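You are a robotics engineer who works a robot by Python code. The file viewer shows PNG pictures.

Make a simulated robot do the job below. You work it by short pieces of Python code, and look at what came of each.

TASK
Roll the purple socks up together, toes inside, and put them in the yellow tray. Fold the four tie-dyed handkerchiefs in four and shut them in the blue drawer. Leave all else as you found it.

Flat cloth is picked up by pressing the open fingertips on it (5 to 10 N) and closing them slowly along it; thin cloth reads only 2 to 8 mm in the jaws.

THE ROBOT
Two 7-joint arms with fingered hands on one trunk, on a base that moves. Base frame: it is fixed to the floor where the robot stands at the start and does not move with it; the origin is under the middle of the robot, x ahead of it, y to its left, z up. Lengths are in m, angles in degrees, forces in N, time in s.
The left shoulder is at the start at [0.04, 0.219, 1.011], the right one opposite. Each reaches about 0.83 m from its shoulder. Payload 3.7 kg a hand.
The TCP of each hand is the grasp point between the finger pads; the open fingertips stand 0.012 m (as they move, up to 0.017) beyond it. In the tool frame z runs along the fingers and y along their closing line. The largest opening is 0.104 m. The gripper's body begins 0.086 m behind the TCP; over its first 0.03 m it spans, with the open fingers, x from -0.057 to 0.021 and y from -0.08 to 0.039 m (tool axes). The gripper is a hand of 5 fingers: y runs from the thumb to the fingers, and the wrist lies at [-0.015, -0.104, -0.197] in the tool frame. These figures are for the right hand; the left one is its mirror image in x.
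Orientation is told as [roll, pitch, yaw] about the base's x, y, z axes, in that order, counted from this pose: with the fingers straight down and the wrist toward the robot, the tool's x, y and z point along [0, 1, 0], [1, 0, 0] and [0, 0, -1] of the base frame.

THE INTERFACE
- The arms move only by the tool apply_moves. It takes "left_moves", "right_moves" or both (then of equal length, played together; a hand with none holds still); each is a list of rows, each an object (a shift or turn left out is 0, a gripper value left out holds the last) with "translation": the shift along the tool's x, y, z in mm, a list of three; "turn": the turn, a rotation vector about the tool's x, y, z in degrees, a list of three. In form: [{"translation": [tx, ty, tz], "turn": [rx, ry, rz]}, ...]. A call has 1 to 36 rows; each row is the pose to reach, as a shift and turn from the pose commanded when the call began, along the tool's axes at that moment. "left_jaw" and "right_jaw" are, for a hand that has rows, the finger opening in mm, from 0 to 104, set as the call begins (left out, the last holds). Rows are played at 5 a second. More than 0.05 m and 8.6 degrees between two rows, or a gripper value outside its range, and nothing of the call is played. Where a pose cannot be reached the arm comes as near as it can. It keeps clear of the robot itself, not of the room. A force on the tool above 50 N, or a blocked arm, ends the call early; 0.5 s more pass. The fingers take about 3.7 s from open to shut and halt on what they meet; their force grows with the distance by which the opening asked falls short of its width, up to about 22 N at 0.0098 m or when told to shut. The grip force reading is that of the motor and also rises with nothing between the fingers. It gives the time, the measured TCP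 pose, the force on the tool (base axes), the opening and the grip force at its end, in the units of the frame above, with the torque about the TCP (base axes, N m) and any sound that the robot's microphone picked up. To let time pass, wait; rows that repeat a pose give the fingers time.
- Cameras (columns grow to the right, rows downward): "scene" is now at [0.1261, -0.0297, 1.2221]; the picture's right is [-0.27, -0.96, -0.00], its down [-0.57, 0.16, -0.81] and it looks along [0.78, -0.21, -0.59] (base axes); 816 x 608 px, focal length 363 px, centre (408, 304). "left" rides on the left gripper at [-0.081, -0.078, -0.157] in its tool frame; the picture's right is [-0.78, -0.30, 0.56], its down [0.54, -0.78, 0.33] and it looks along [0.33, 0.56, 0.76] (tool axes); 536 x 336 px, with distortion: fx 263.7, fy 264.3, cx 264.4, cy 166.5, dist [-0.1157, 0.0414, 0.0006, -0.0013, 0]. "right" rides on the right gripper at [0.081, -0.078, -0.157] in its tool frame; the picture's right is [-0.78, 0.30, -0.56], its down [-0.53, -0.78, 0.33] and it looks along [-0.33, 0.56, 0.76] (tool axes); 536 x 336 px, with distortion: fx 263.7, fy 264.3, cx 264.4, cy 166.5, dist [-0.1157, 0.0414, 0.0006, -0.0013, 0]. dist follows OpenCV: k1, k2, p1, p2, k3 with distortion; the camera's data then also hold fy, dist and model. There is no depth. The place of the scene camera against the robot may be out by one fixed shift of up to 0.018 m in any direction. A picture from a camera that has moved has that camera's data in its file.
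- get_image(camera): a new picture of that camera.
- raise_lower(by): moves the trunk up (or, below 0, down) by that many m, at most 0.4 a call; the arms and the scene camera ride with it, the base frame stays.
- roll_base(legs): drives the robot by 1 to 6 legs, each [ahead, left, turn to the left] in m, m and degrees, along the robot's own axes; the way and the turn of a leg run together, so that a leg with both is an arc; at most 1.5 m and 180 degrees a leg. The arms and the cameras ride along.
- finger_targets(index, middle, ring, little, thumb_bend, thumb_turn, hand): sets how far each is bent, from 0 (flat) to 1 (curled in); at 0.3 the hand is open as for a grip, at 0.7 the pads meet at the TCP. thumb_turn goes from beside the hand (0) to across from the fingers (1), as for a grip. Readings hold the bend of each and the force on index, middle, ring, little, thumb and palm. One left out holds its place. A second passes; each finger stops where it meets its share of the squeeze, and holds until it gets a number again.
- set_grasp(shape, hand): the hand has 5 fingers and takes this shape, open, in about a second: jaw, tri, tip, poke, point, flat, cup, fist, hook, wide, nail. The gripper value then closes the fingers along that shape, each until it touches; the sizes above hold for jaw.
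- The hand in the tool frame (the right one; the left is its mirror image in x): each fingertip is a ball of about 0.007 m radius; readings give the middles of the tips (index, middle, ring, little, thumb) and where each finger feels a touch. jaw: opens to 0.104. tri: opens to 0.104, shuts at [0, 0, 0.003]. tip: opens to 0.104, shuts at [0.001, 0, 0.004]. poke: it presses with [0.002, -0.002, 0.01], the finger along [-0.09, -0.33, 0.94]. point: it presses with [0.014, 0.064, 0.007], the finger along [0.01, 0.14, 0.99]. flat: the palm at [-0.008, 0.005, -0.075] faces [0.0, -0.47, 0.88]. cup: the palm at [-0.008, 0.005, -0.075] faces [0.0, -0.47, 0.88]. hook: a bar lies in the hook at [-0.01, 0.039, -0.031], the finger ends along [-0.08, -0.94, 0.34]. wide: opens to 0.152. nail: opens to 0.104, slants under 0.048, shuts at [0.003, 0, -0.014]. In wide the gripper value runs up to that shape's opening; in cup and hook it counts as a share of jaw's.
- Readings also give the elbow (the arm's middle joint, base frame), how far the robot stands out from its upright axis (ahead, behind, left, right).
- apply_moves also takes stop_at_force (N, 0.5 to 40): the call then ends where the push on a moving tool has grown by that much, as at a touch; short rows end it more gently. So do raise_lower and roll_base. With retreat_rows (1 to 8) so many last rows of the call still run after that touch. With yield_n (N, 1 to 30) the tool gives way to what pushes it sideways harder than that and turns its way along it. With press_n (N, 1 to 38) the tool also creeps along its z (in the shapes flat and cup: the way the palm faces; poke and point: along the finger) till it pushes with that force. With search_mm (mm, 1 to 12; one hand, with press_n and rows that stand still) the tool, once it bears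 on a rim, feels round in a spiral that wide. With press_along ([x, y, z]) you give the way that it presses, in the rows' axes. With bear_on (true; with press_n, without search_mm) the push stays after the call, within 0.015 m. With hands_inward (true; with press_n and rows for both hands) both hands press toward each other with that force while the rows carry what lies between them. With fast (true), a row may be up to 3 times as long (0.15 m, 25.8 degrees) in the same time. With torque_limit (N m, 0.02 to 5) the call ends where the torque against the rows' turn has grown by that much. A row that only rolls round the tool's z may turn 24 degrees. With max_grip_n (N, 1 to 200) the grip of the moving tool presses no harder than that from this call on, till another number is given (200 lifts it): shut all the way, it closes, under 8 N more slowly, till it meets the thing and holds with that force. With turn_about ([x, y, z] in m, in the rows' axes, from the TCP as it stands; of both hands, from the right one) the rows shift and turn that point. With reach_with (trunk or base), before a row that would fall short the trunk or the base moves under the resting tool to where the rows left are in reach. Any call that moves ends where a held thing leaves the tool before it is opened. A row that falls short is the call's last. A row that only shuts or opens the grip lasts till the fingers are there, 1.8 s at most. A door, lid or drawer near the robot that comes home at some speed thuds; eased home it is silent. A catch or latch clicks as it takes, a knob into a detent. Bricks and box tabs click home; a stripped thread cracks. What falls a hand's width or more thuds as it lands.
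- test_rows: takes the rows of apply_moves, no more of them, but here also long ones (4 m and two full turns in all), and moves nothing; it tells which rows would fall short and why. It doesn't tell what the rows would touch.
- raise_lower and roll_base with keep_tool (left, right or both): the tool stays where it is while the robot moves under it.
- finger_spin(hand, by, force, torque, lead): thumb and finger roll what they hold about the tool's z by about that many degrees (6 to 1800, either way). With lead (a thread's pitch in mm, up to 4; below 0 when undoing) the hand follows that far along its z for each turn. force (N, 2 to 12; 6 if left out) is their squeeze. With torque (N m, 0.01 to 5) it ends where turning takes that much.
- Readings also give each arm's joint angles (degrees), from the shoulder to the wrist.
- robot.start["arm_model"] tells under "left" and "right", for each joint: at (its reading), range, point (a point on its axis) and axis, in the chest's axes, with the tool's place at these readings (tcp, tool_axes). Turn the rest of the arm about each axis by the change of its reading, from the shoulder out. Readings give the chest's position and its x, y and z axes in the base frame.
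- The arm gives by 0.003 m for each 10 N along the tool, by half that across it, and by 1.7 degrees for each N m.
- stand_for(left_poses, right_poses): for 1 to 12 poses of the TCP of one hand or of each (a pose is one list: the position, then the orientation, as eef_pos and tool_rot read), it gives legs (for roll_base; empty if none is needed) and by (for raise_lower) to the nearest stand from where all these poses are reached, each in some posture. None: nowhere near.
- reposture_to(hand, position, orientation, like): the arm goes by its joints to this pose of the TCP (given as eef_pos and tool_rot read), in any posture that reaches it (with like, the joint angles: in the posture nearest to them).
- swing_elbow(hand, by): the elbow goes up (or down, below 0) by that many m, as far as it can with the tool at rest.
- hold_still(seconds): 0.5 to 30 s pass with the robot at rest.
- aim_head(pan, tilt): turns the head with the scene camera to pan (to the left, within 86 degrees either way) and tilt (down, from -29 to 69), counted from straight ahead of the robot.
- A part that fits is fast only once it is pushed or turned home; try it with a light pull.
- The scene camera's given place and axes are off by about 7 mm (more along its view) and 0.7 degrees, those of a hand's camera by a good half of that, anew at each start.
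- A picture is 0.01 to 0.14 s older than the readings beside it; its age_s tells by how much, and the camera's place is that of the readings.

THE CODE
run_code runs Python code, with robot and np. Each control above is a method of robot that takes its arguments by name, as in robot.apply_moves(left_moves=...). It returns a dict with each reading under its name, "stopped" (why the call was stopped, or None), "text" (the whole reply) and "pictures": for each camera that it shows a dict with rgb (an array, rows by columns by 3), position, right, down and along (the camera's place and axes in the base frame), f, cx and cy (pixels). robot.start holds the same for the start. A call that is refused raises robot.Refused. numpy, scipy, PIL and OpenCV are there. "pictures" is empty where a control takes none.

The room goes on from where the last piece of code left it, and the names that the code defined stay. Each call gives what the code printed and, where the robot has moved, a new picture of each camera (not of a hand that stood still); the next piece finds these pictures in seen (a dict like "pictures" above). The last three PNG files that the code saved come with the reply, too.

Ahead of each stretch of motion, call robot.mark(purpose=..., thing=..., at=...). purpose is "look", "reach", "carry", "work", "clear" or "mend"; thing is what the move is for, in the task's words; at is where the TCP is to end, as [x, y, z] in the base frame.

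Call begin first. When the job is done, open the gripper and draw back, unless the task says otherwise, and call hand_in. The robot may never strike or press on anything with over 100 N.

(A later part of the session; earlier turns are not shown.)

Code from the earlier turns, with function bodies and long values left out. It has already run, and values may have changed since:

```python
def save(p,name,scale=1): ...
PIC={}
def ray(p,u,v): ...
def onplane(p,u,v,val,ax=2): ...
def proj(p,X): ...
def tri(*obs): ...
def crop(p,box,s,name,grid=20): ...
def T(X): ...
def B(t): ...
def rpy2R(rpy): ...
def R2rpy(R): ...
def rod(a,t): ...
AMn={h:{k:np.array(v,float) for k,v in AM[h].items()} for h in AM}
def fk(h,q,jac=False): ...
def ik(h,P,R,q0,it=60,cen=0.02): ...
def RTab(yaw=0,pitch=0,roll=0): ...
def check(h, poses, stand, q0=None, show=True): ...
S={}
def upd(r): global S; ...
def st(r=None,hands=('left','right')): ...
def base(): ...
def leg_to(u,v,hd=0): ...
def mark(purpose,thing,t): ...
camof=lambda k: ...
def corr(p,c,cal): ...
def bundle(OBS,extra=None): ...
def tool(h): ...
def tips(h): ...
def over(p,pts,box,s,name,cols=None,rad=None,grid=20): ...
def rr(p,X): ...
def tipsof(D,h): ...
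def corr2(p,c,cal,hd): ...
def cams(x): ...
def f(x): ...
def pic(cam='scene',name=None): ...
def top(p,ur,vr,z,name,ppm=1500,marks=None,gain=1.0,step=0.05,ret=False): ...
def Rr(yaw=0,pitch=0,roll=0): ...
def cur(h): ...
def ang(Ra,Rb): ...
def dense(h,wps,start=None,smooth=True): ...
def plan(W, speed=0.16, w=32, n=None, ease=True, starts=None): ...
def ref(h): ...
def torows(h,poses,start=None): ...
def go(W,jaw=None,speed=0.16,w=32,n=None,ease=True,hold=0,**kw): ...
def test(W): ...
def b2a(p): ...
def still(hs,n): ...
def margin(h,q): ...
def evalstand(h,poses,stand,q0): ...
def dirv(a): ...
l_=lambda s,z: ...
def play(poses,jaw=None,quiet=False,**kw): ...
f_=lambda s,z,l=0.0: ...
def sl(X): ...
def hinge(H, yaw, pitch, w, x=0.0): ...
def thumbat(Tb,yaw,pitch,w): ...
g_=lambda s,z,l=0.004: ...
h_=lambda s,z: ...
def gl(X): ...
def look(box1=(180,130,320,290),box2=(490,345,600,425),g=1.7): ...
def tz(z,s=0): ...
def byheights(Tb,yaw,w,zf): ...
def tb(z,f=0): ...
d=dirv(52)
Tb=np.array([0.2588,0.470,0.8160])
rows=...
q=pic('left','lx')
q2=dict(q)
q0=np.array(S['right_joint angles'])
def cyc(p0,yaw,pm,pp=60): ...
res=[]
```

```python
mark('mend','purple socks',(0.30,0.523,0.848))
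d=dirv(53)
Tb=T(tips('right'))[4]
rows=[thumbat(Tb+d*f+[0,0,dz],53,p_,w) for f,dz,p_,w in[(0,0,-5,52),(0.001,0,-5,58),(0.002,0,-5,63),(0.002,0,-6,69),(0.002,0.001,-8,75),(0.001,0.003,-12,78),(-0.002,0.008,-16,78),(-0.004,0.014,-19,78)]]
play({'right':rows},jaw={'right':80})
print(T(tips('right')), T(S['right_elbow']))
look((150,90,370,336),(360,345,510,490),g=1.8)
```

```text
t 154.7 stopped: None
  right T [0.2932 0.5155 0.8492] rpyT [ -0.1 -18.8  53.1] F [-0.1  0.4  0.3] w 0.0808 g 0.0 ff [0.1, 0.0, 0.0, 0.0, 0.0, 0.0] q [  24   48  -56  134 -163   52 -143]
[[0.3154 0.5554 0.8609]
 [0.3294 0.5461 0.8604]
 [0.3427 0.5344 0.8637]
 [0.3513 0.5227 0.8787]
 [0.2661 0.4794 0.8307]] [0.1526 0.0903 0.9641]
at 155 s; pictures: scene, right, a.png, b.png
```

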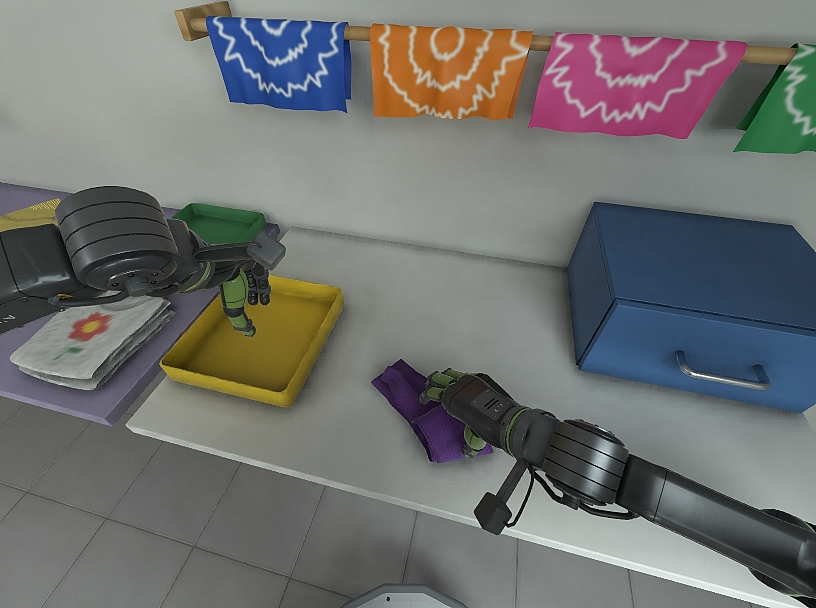

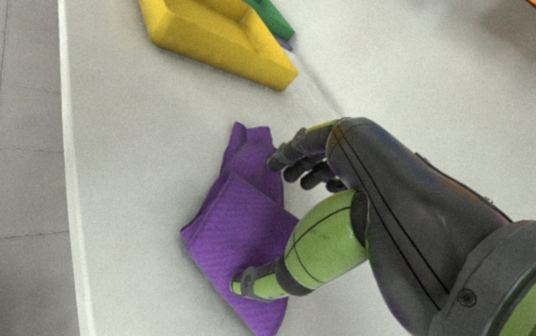

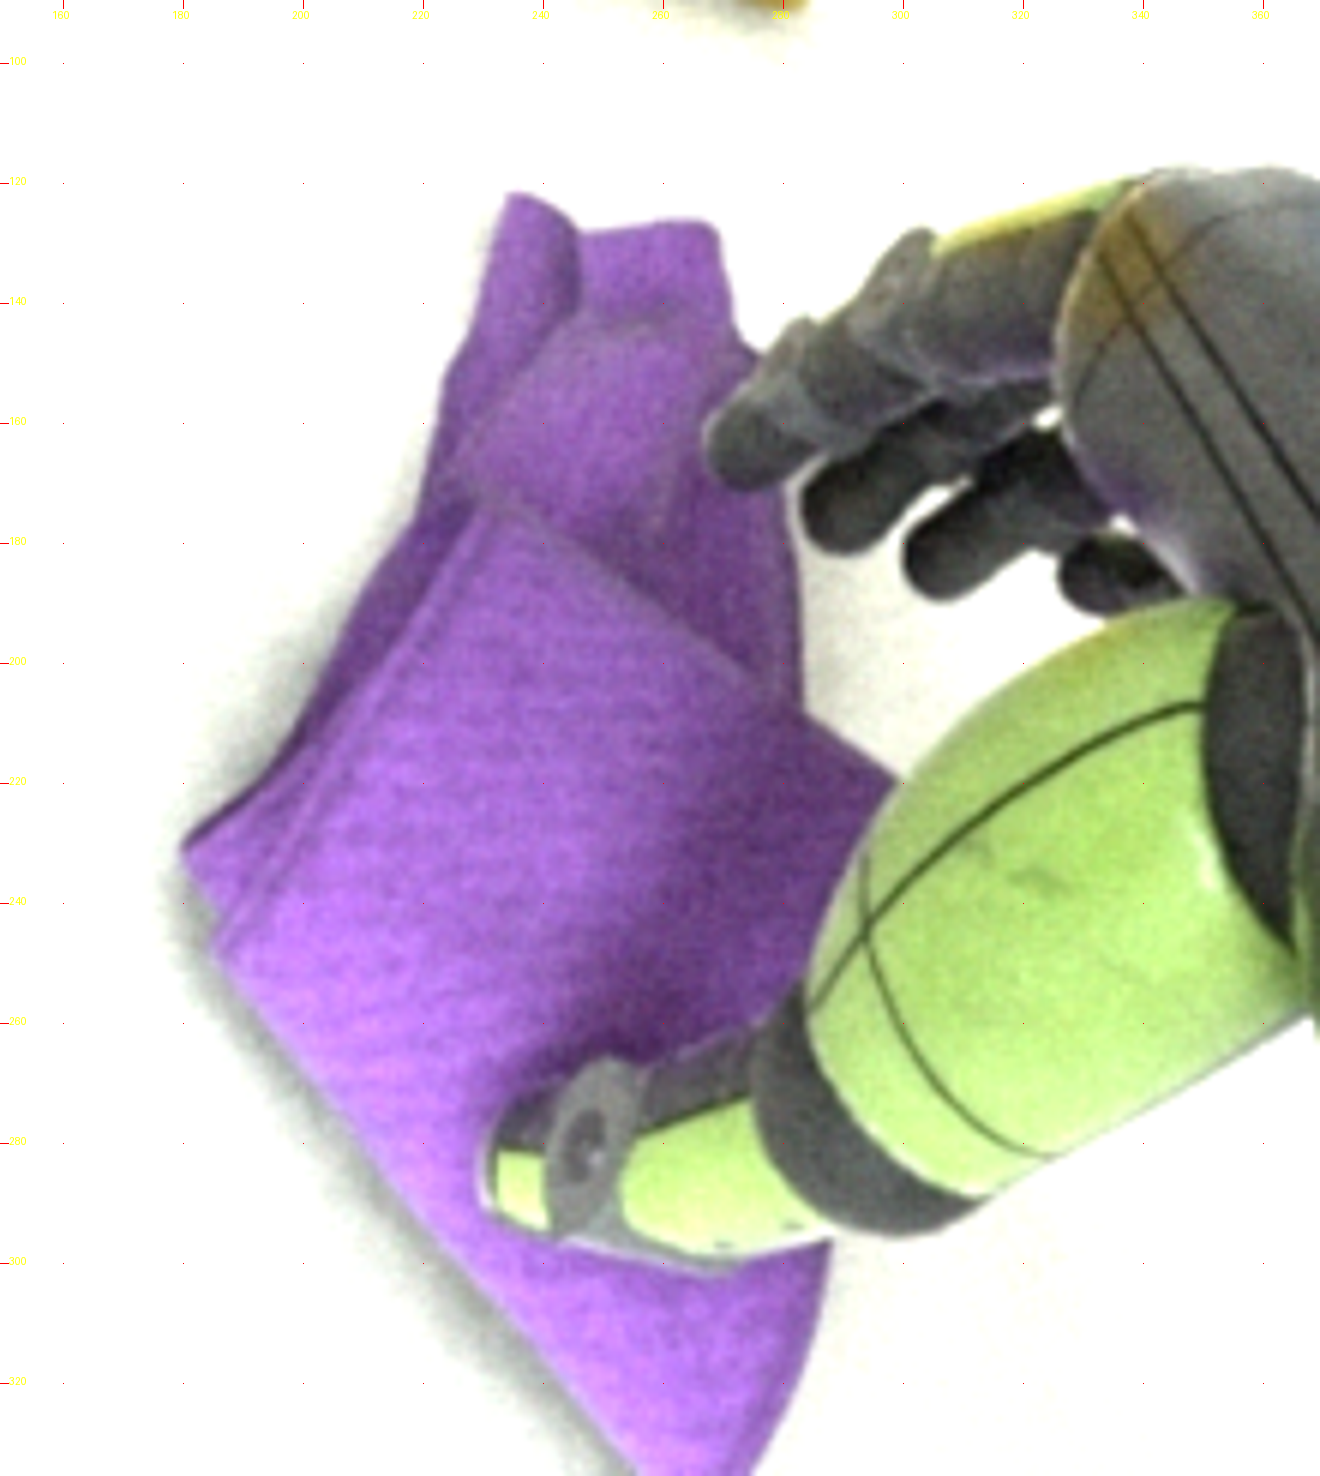

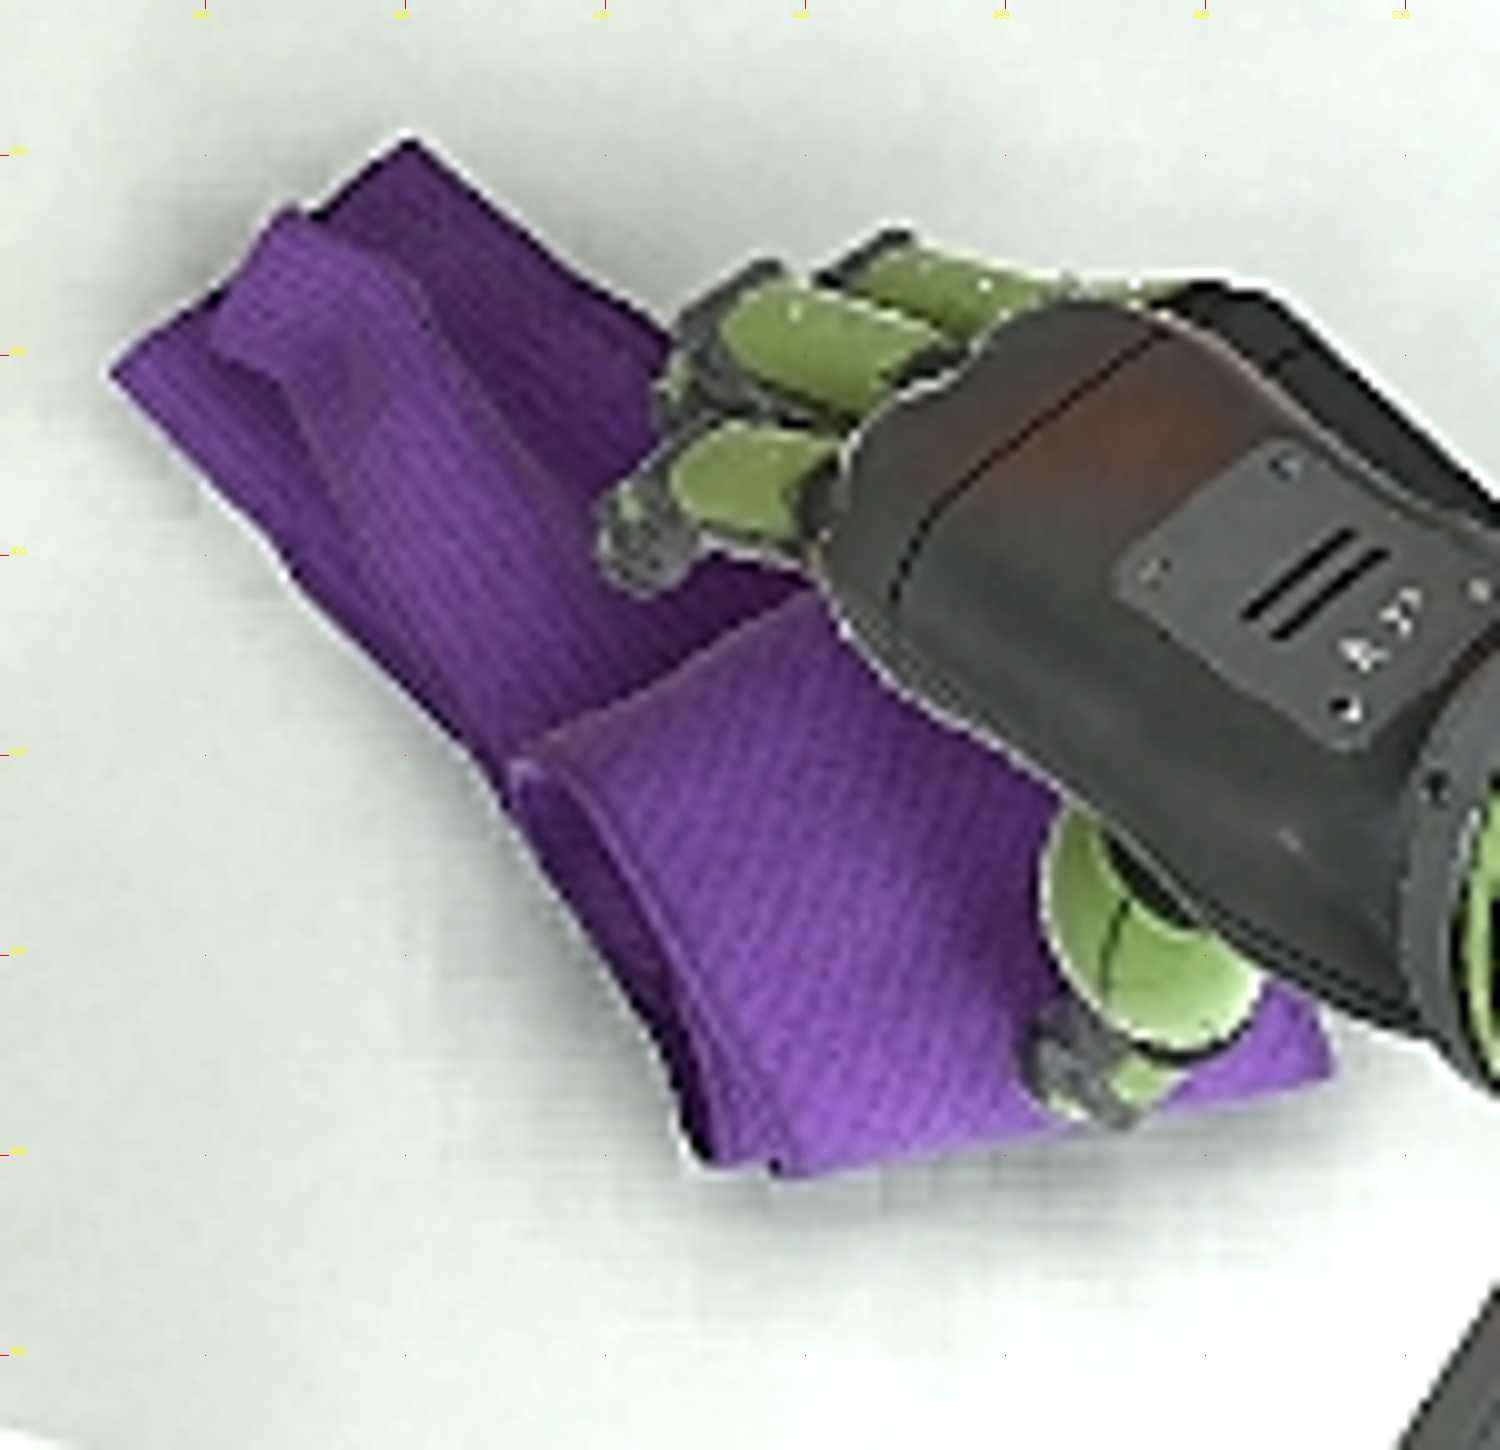

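```python
X,e=tri((PIC['sx'],412,420),(PIC['rx'],233,172));print(T(X),e)
d=dirv(53);lft=dirv(143)
for z in(0.825,0.835,0.845):
    A=[T(onplane(PIC['rx'],*b,z)) for b in[(236,173),(260,191),(283,208),(298,218)]]
    Bq=[T(onplane(PIC['sx'],*b,z)) for b in[(413,419),(427,412),(440,404)]]
    print(z,[(round(float(a@d),3),round(float(a@lft),3)) for a in A],[(round(float(a@d),3),round(float(a@lft),3)) for a in Bq])
print([(round(float(a@d),3),round(float(a@lft),3),round(a[2],3)) for a in T(tips('right'))])
print('rear',[(round(float(a@d),3),round(float(a@lft),3)) for a in [T(onplane(PIC['rx'],*b,0.812)) for b in[(180,231),(205,272),(228,303),(252,334)]]])
print('cuff',[(round(float(a@d),3),round(float(a@lft),3)) for a in [T(onplane(PIC['sx'],*b,0.806)) for b in[(371,382),(401,359)]]])
```

```text
[0.2925 0.5672 0.8325] [0.0034, 0.0034]
0.825 [(0.64, 0.098), (0.637, 0.071), (0.634, 0.043), (0.633, 0.023)] [(0.632, 0.107), (0.627, 0.081), (0.625, 0.055)]
0.835 [(0.628, 0.102), (0.625, 0.077), (0.622, 0.05), (0.622, 0.032)] [(0.628, 0.11), (0.624, 0.085), (0.621, 0.06)]
0.845 [(0.616, 0.106), (0.614, 0.083), (0.611, 0.058), (0.61, 0.042)] [(0.624, 0.113), (0.62, 0.089), (0.617, 0.064)]
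[(0.633, 0.082, np.float64(0.861)), (0.634, 0.066, np.float64(0.86)), (0.633, 0.048, np.float64(0.864)), (0.629, 0.034, np.float64(0.879)), (0.543, 0.076, np.float64(0.831))]
rear [(0.57, 0.121), (0.551, 0.095), (0.537, 0.073), (0.524, 0.05)]
cuff [(0.74, 0.114), (0.746, 0.041)]
at 155 s; pictures: none, as the robot has not moved
```

```python
def SL(s,l,z,yaw=53): return s*dirv(yaw)+l*dirv(yaw+90)+np.array([0,0,z])
def sl(X,yaw=53):
    X=np.atleast_2d(X);return np.round(np.c_[X@dirv(yaw),X@dirv(yaw+90),X[:,2]],3)
mark('reach','purple socks',SL(0.583,0.078,0.828))
rows=[thumbat(SL(s,0.078,z),53,p_,w) for s,z,p_,w in[(0.545,0.834,-18,75),(0.547,0.836,-17,69),(0.549,0.836,-17,63),(0.551,0.835,-17,57),(0.552,0.832,-17,53)]]
play({'right':rows},jaw={'right':52})
w=S['right_width']*1000
print(sl(T(tips('right'))))
if w>44:
    go({'right':[thumbat(SL(0.615-(w/1000+0.0145)*np.cos(np.radians(14)),0.078,0.8175),53,-14,w)]},speed=0.05)
print(sl(T(tips('right'))), T(S['right_elbow']))
look((150,90,370,336),(360,345,510,490),g=1.8)
```

```text
t 156.1 stopped: None
  right T [0.2877 0.5128 0.8448] rpyT [ -0.1 -16.8  53.1] F [-0.2  0.1  0.3] w 0.0512 g 0.0 ff [0.1, 0.0, 0.1, 0.1, 0.1, 0.0] q [  24   48  -56  135 -163   55 -143]
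[[0.615 0.085 0.851]
 [0.615 0.068 0.85 ]
 [0.615 0.051 0.854]
 [0.612 0.036 0.866]
 [0.552 0.079 0.832]]
t 156.9 stopped: None
  right T [0.2879 0.5126 0.8294] rpyT [  0.2 -14.   52.9] F [-0.2 -0.1  1.3] w 0.0512 g 0.0 ff [0.0, 0.0, 0.1, 0.0, 0.1, 0.0] q [  25   47  -58  132 -161   56 -144]
[[0.615 0.084 0.834]
 [0.616 0.067 0.833]
 [0.616 0.051 0.837]
 [0.613 0.036 0.849]
 [0.551 0.079 0.819]] [0.1576 0.0966 0.9609]
at 157 s; pictures: scene, right, a.png, b.png
```

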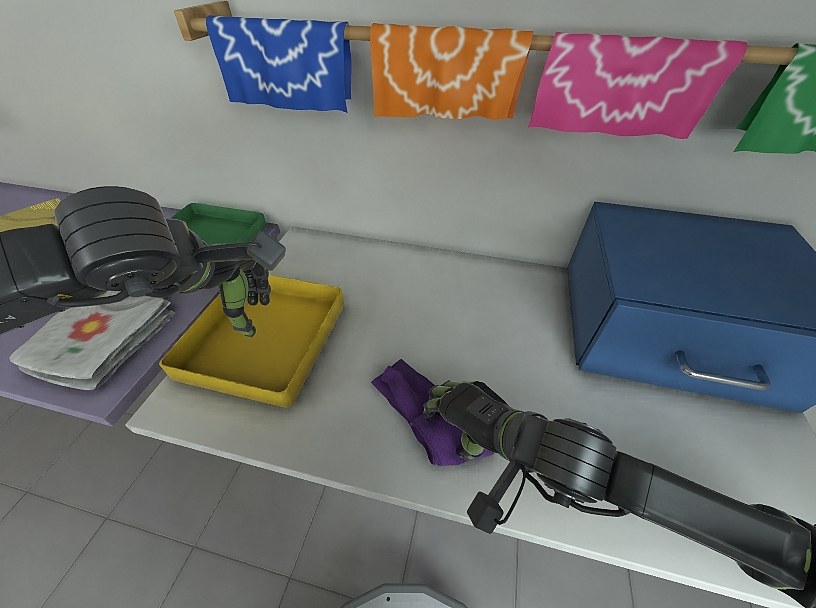

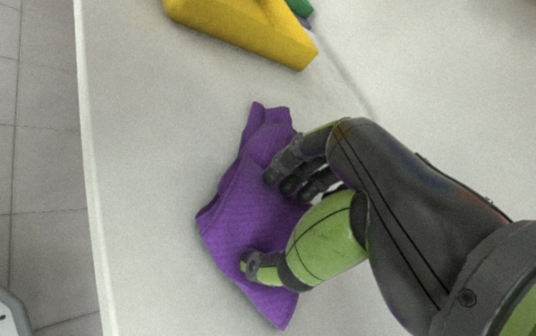

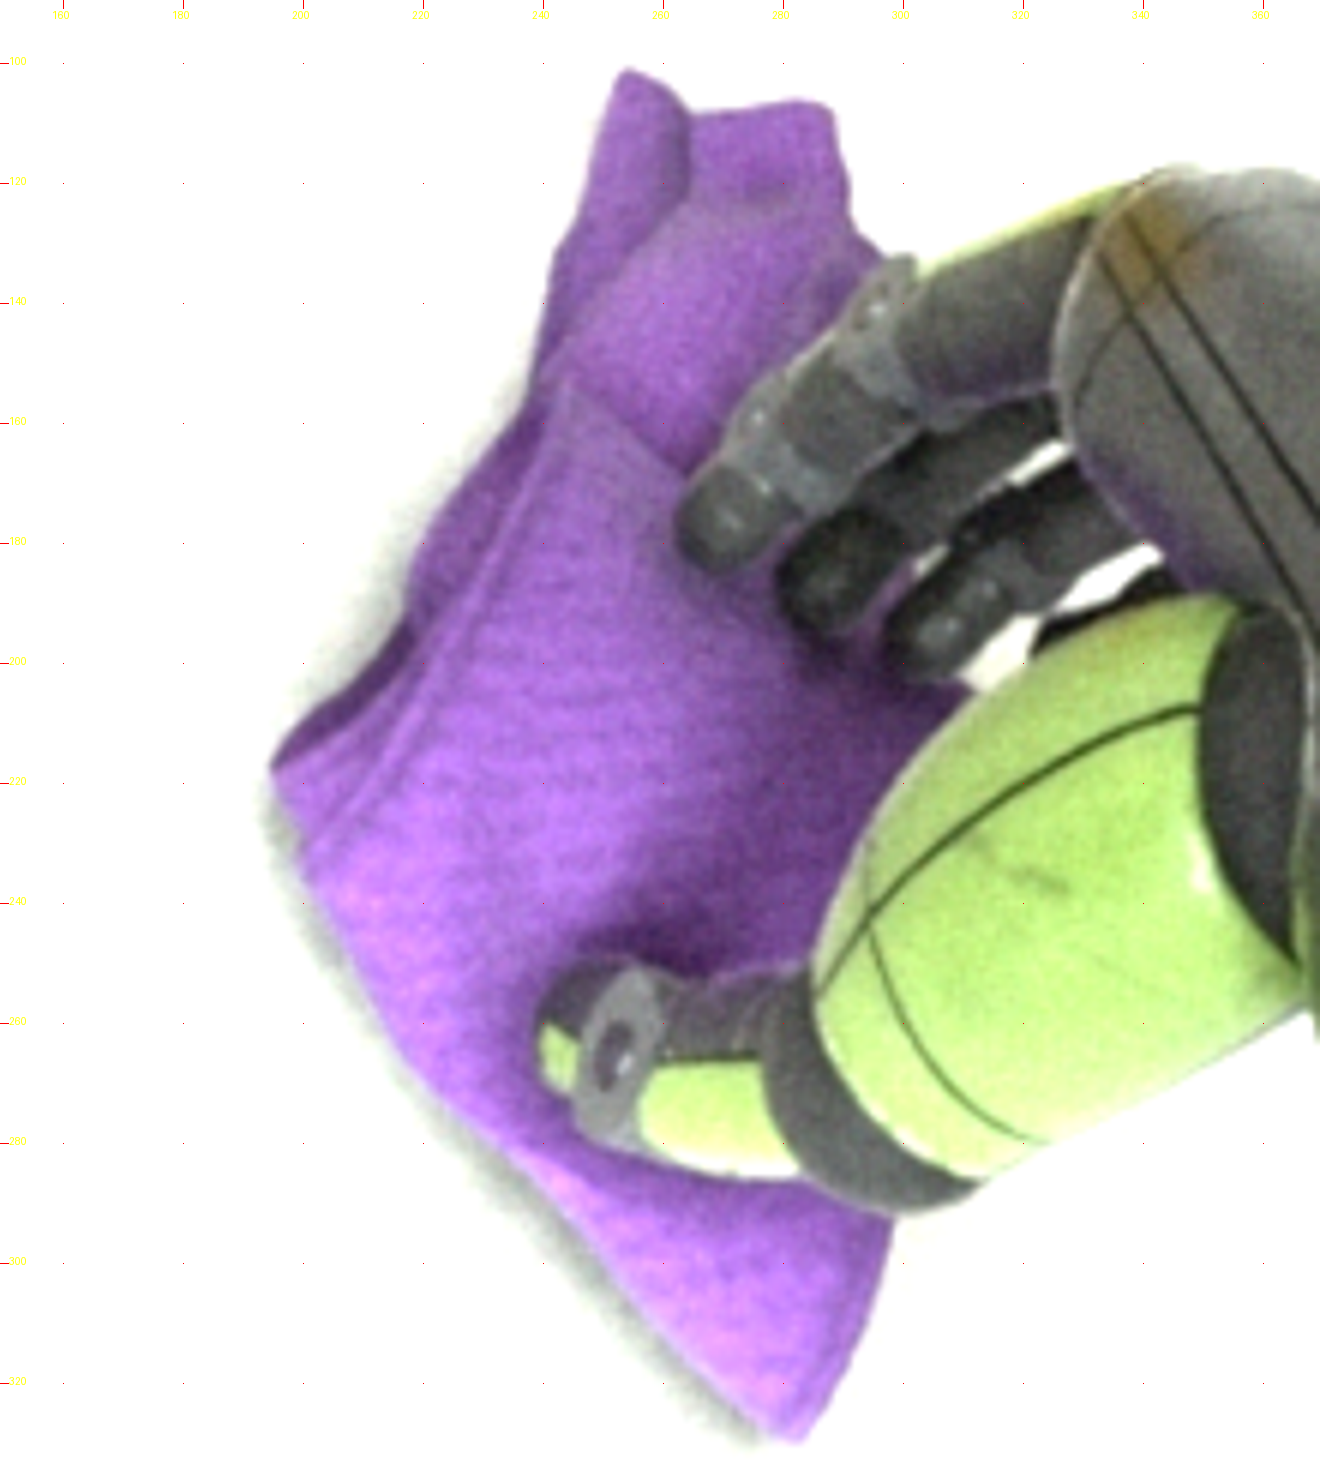

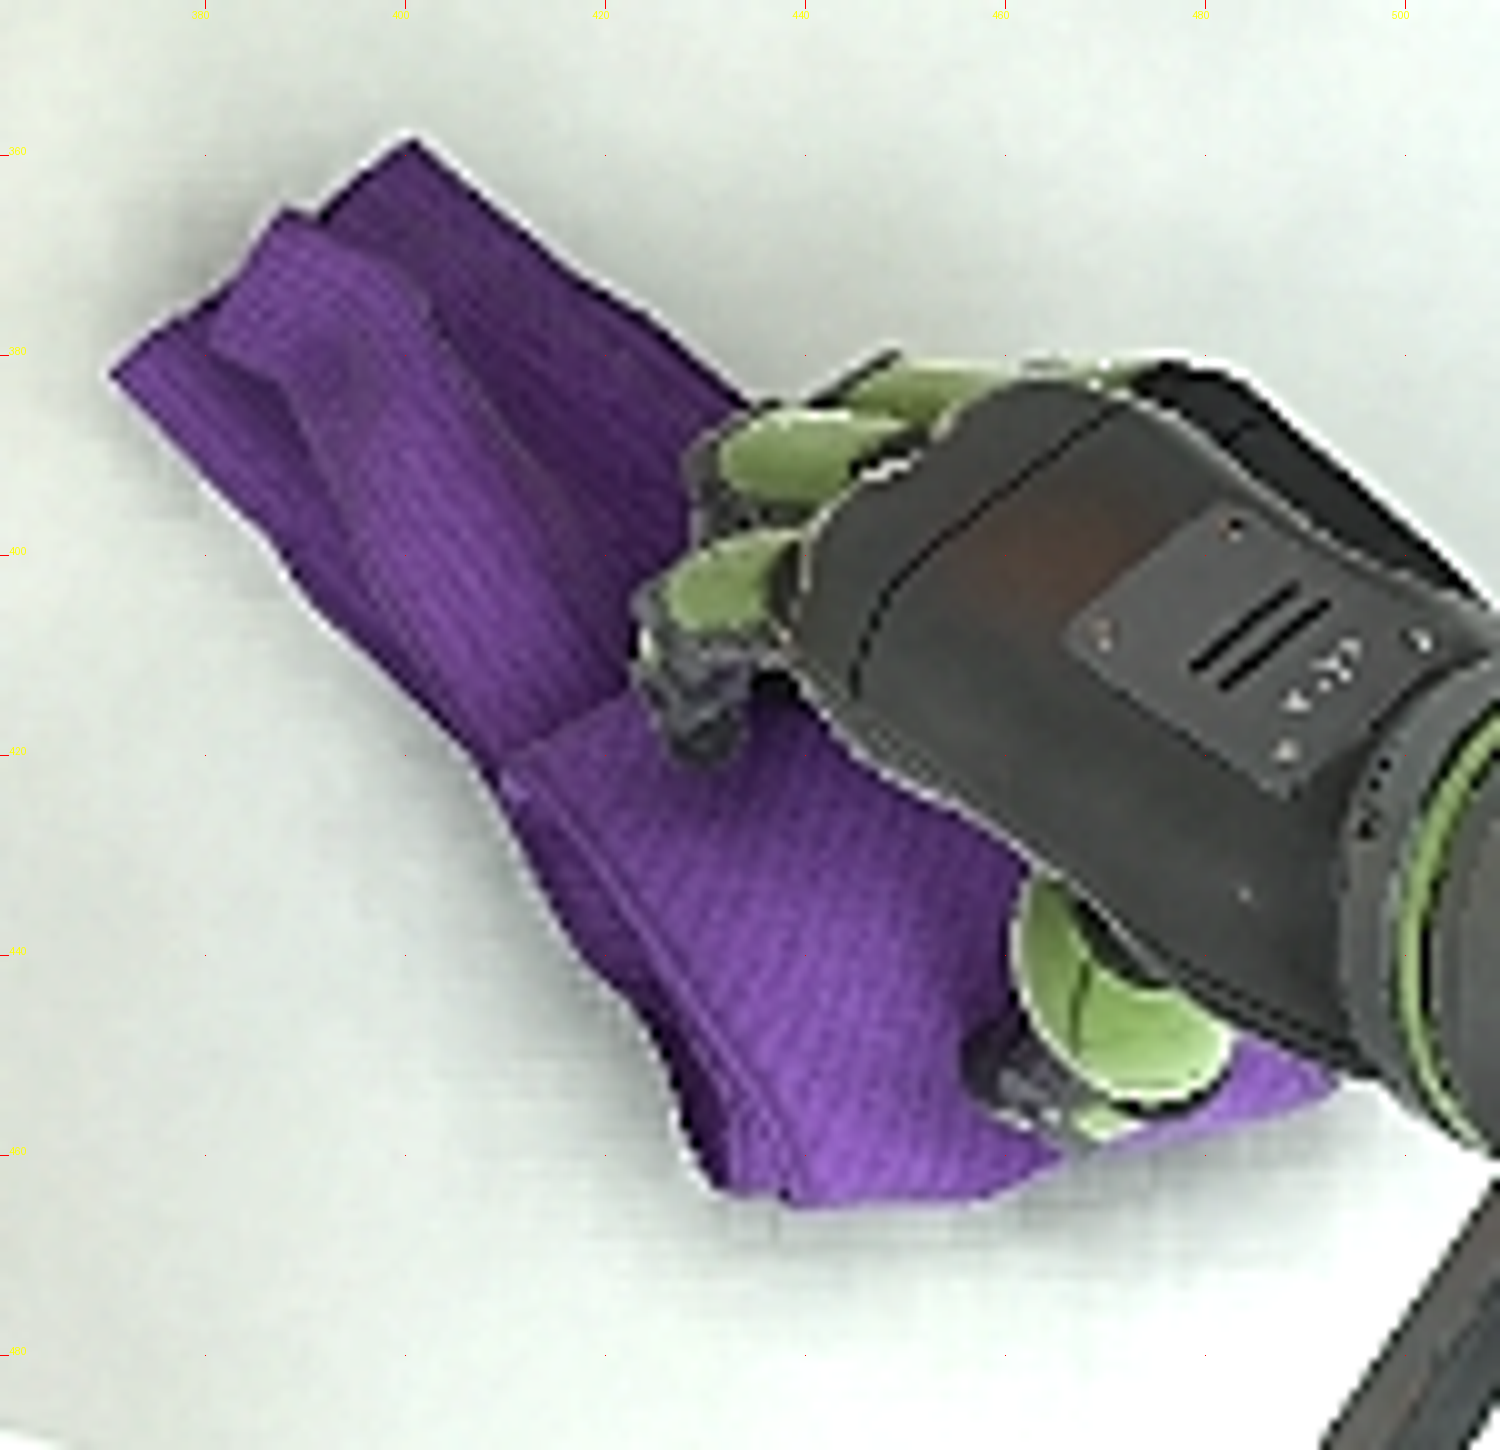

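```python
mark('work','purple socks',SL(0.597,0.078,0.827))
rows=[hinge(SL(s,0.078,z),53,p_,w) for s,z,p_,w in[(0.615,0.8315,-14,45),(0.614,0.8305,-14.5,38),(0.614,0.830,-16,31),(0.614,0.830,-18,25),(0.614,0.830,-19,23)]]
play({'right':rows},jaw={'right':34})
print(sl(T(tips('right'))), T(S['right_elbow']))
look((170,100,350,320),(360,345,510,490),g=1.8)
```

```text
t 158.5 stopped: None
  right T [0.2962 0.5221 0.829 ] rpyT [ -0.2 -19.   53.2] F [-0.9  0.1  1.2] w 0.0244 g 2.8 ff [0.0, 0.0, 0.0, 0.0, 0.0, 0.0] q [  16   44  -49  131 -164   51 -151]
[[0.611 0.085 0.831]
 [0.614 0.067 0.832]
 [0.611 0.049 0.835]
 [0.607 0.035 0.846]
 [0.582 0.079 0.823]] [0.1278 0.1041 0.9351]
at 159 s; pictures: scene, right, a.png, b.png
```

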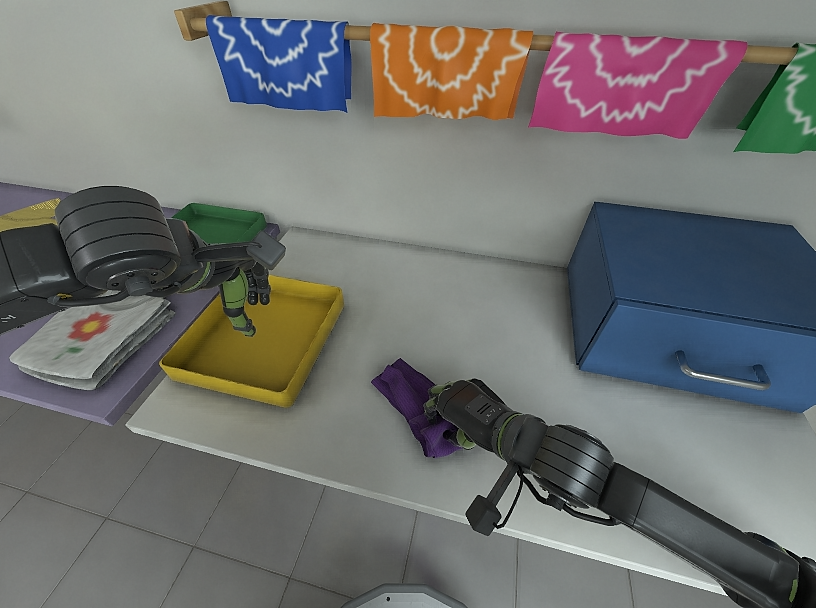

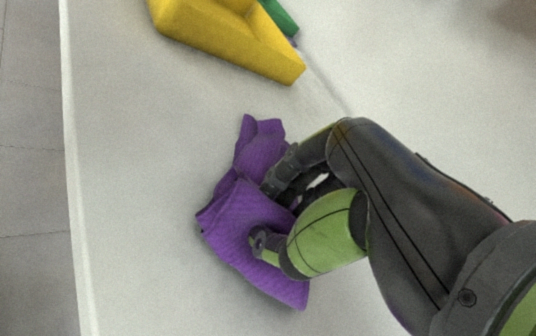

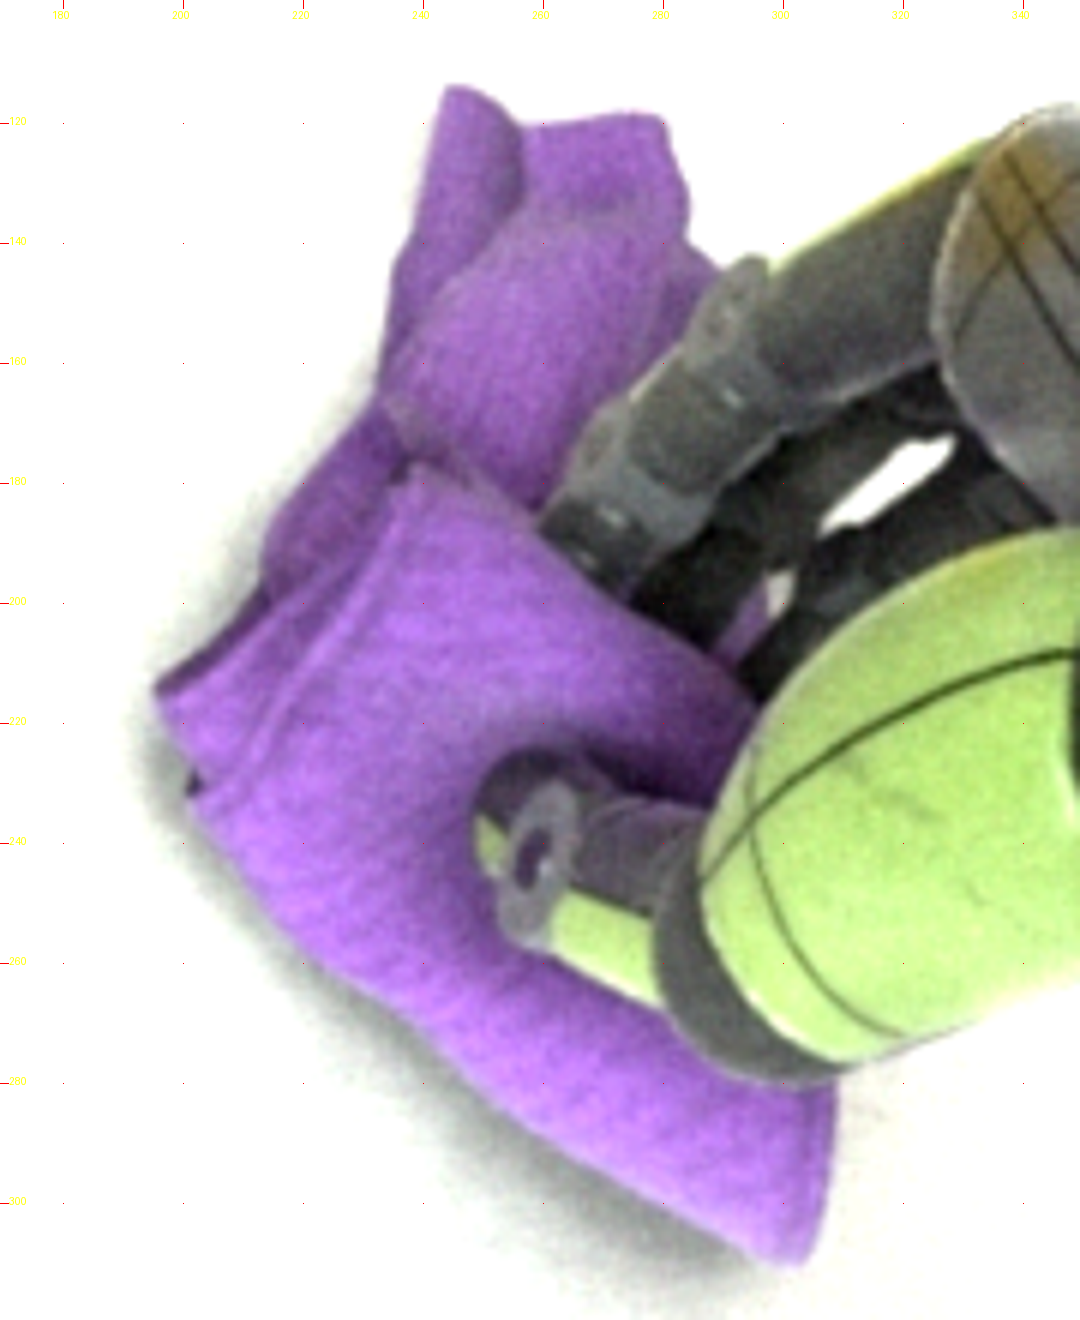

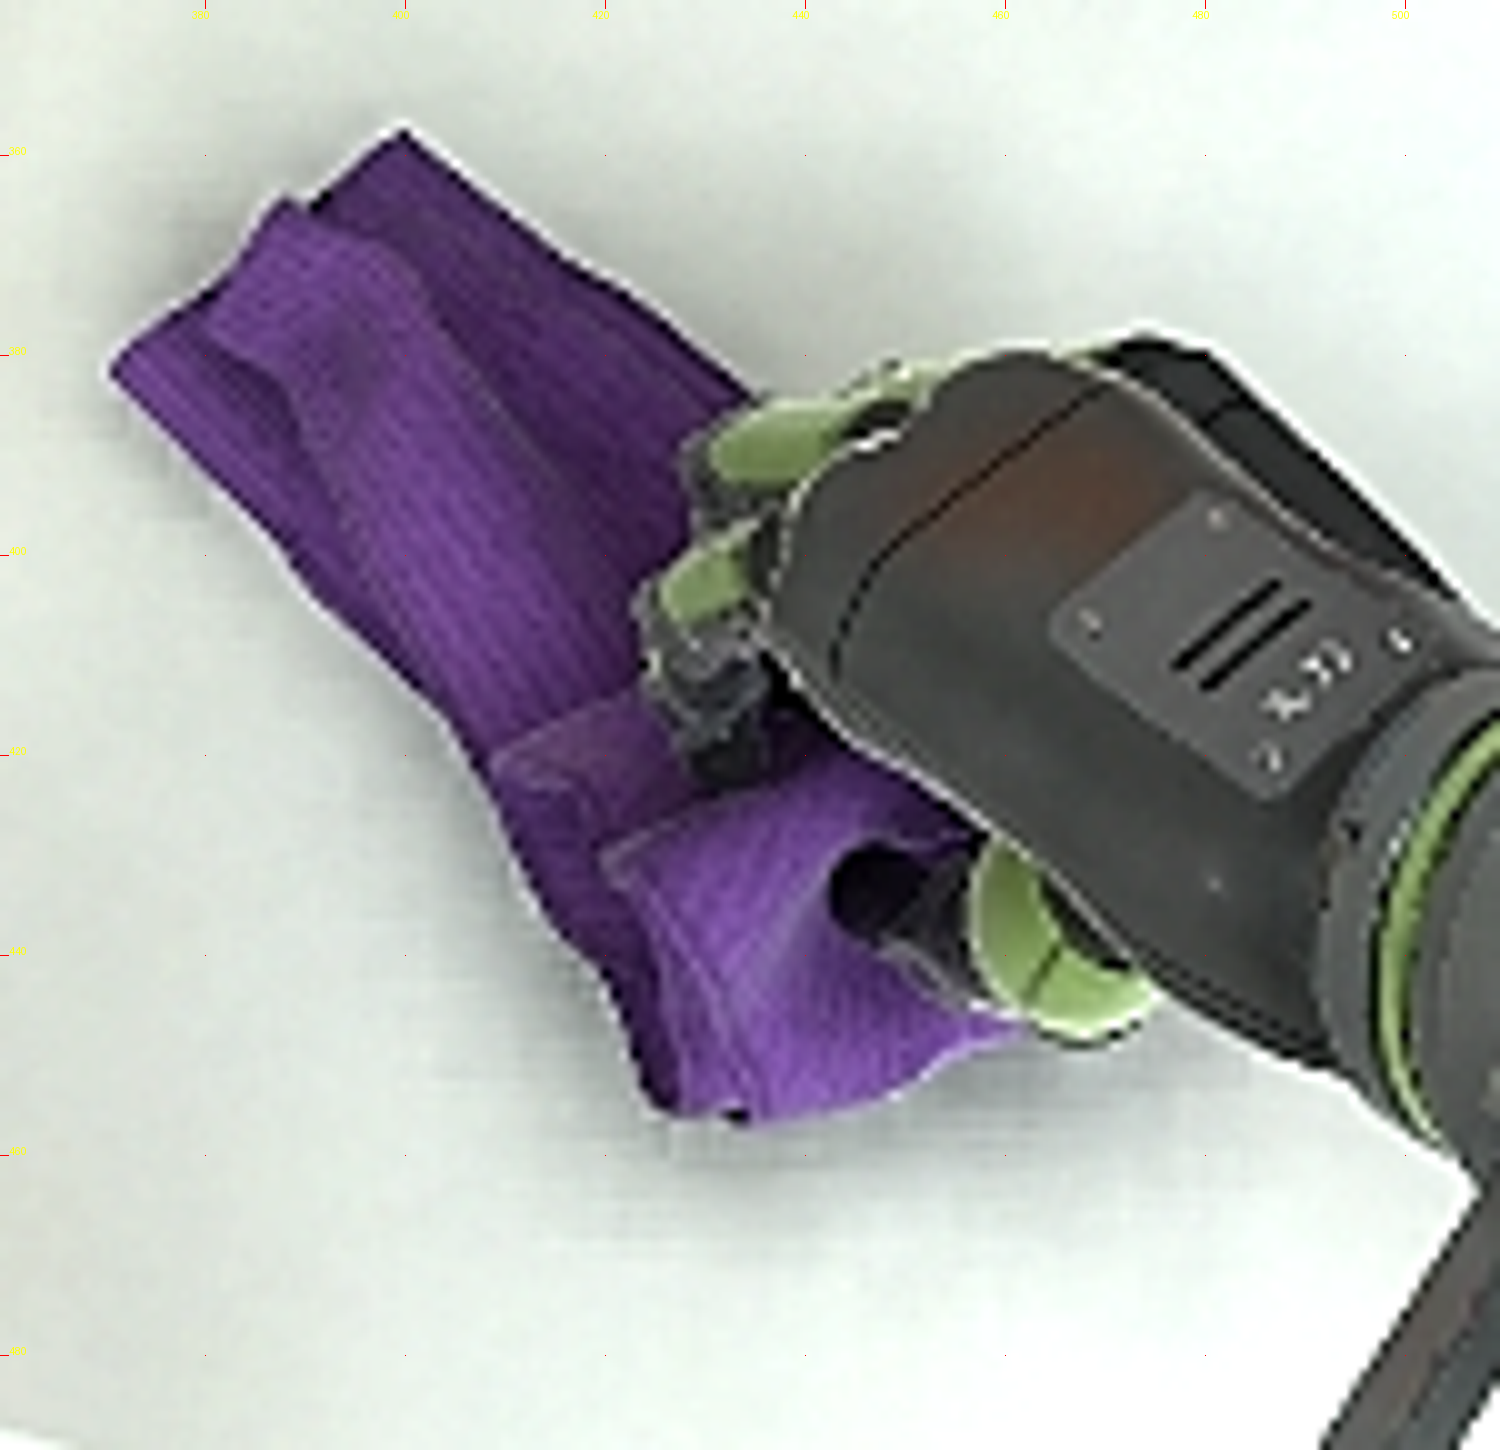

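```python
mark('work','purple socks',SL(0.60,0.078,0.846))
play({'right':[(SL(0.5945,0.078,0.826),Rr(53,-19)),(SL(0.5945,0.078,0.8245),Rr(53,-19))]},quiet=True)
play({'right':[(SL(s,0.078,z),Rr(53,-19)) for s,z in[(0.596,0.824),(0.598,0.8235),(0.600,0.823),(0.601,0.823),(0.601,0.823)]]},jaw={'right':12})
print(sl(T(tips('right'))))
go({'right':[(SL(0.60,0.078,0.835),Rr(53,-12)),(SL(0.599,0.078,0.846),Rr(53,5))]},speed=0.06,w=28)
print(sl(T(tips('right'))), T(S['right_elbow']))
look((170,100,350,320),(360,345,510,490),g=1.8)
```

```text
t 161.0 stopped: None
  right T [0.299  0.5267 0.8242] rpyT [ -0.2 -19.   53.3] F [-0.6 -0.6  3.9] w 0.0112 g 2.9 ff [0.0, 0.0, 0.0, 0.2, 0.0, 0.1] q [  16   42  -49  129 -164   51 -152]
[[0.613 0.084 0.824]
 [0.614 0.066 0.825]
 [0.609 0.05  0.828]
 [0.605 0.035 0.838]
 [0.591 0.08  0.82 ]]
t 162.6 stopped: None
  right T [0.2977 0.5259 0.8465] rpyT [ 0.1  4.9 53. ] F [ 0.5 -0.   0. ] w 0.0095 g 1.0 ff [0.0, 0.0, 0.0, 0.1, 0.0, 0.0] q [  38   34  -55  125 -142   84 -151]
[[0.611 0.085 0.842]
 [0.612 0.067 0.842]
 [0.605 0.051 0.846]
 [0.608 0.036 0.857]
 [0.585 0.079 0.845]] [0.2125 0.1729 0.954 ]
at 163 s; pictures: scene, right, a.png, b.png
```

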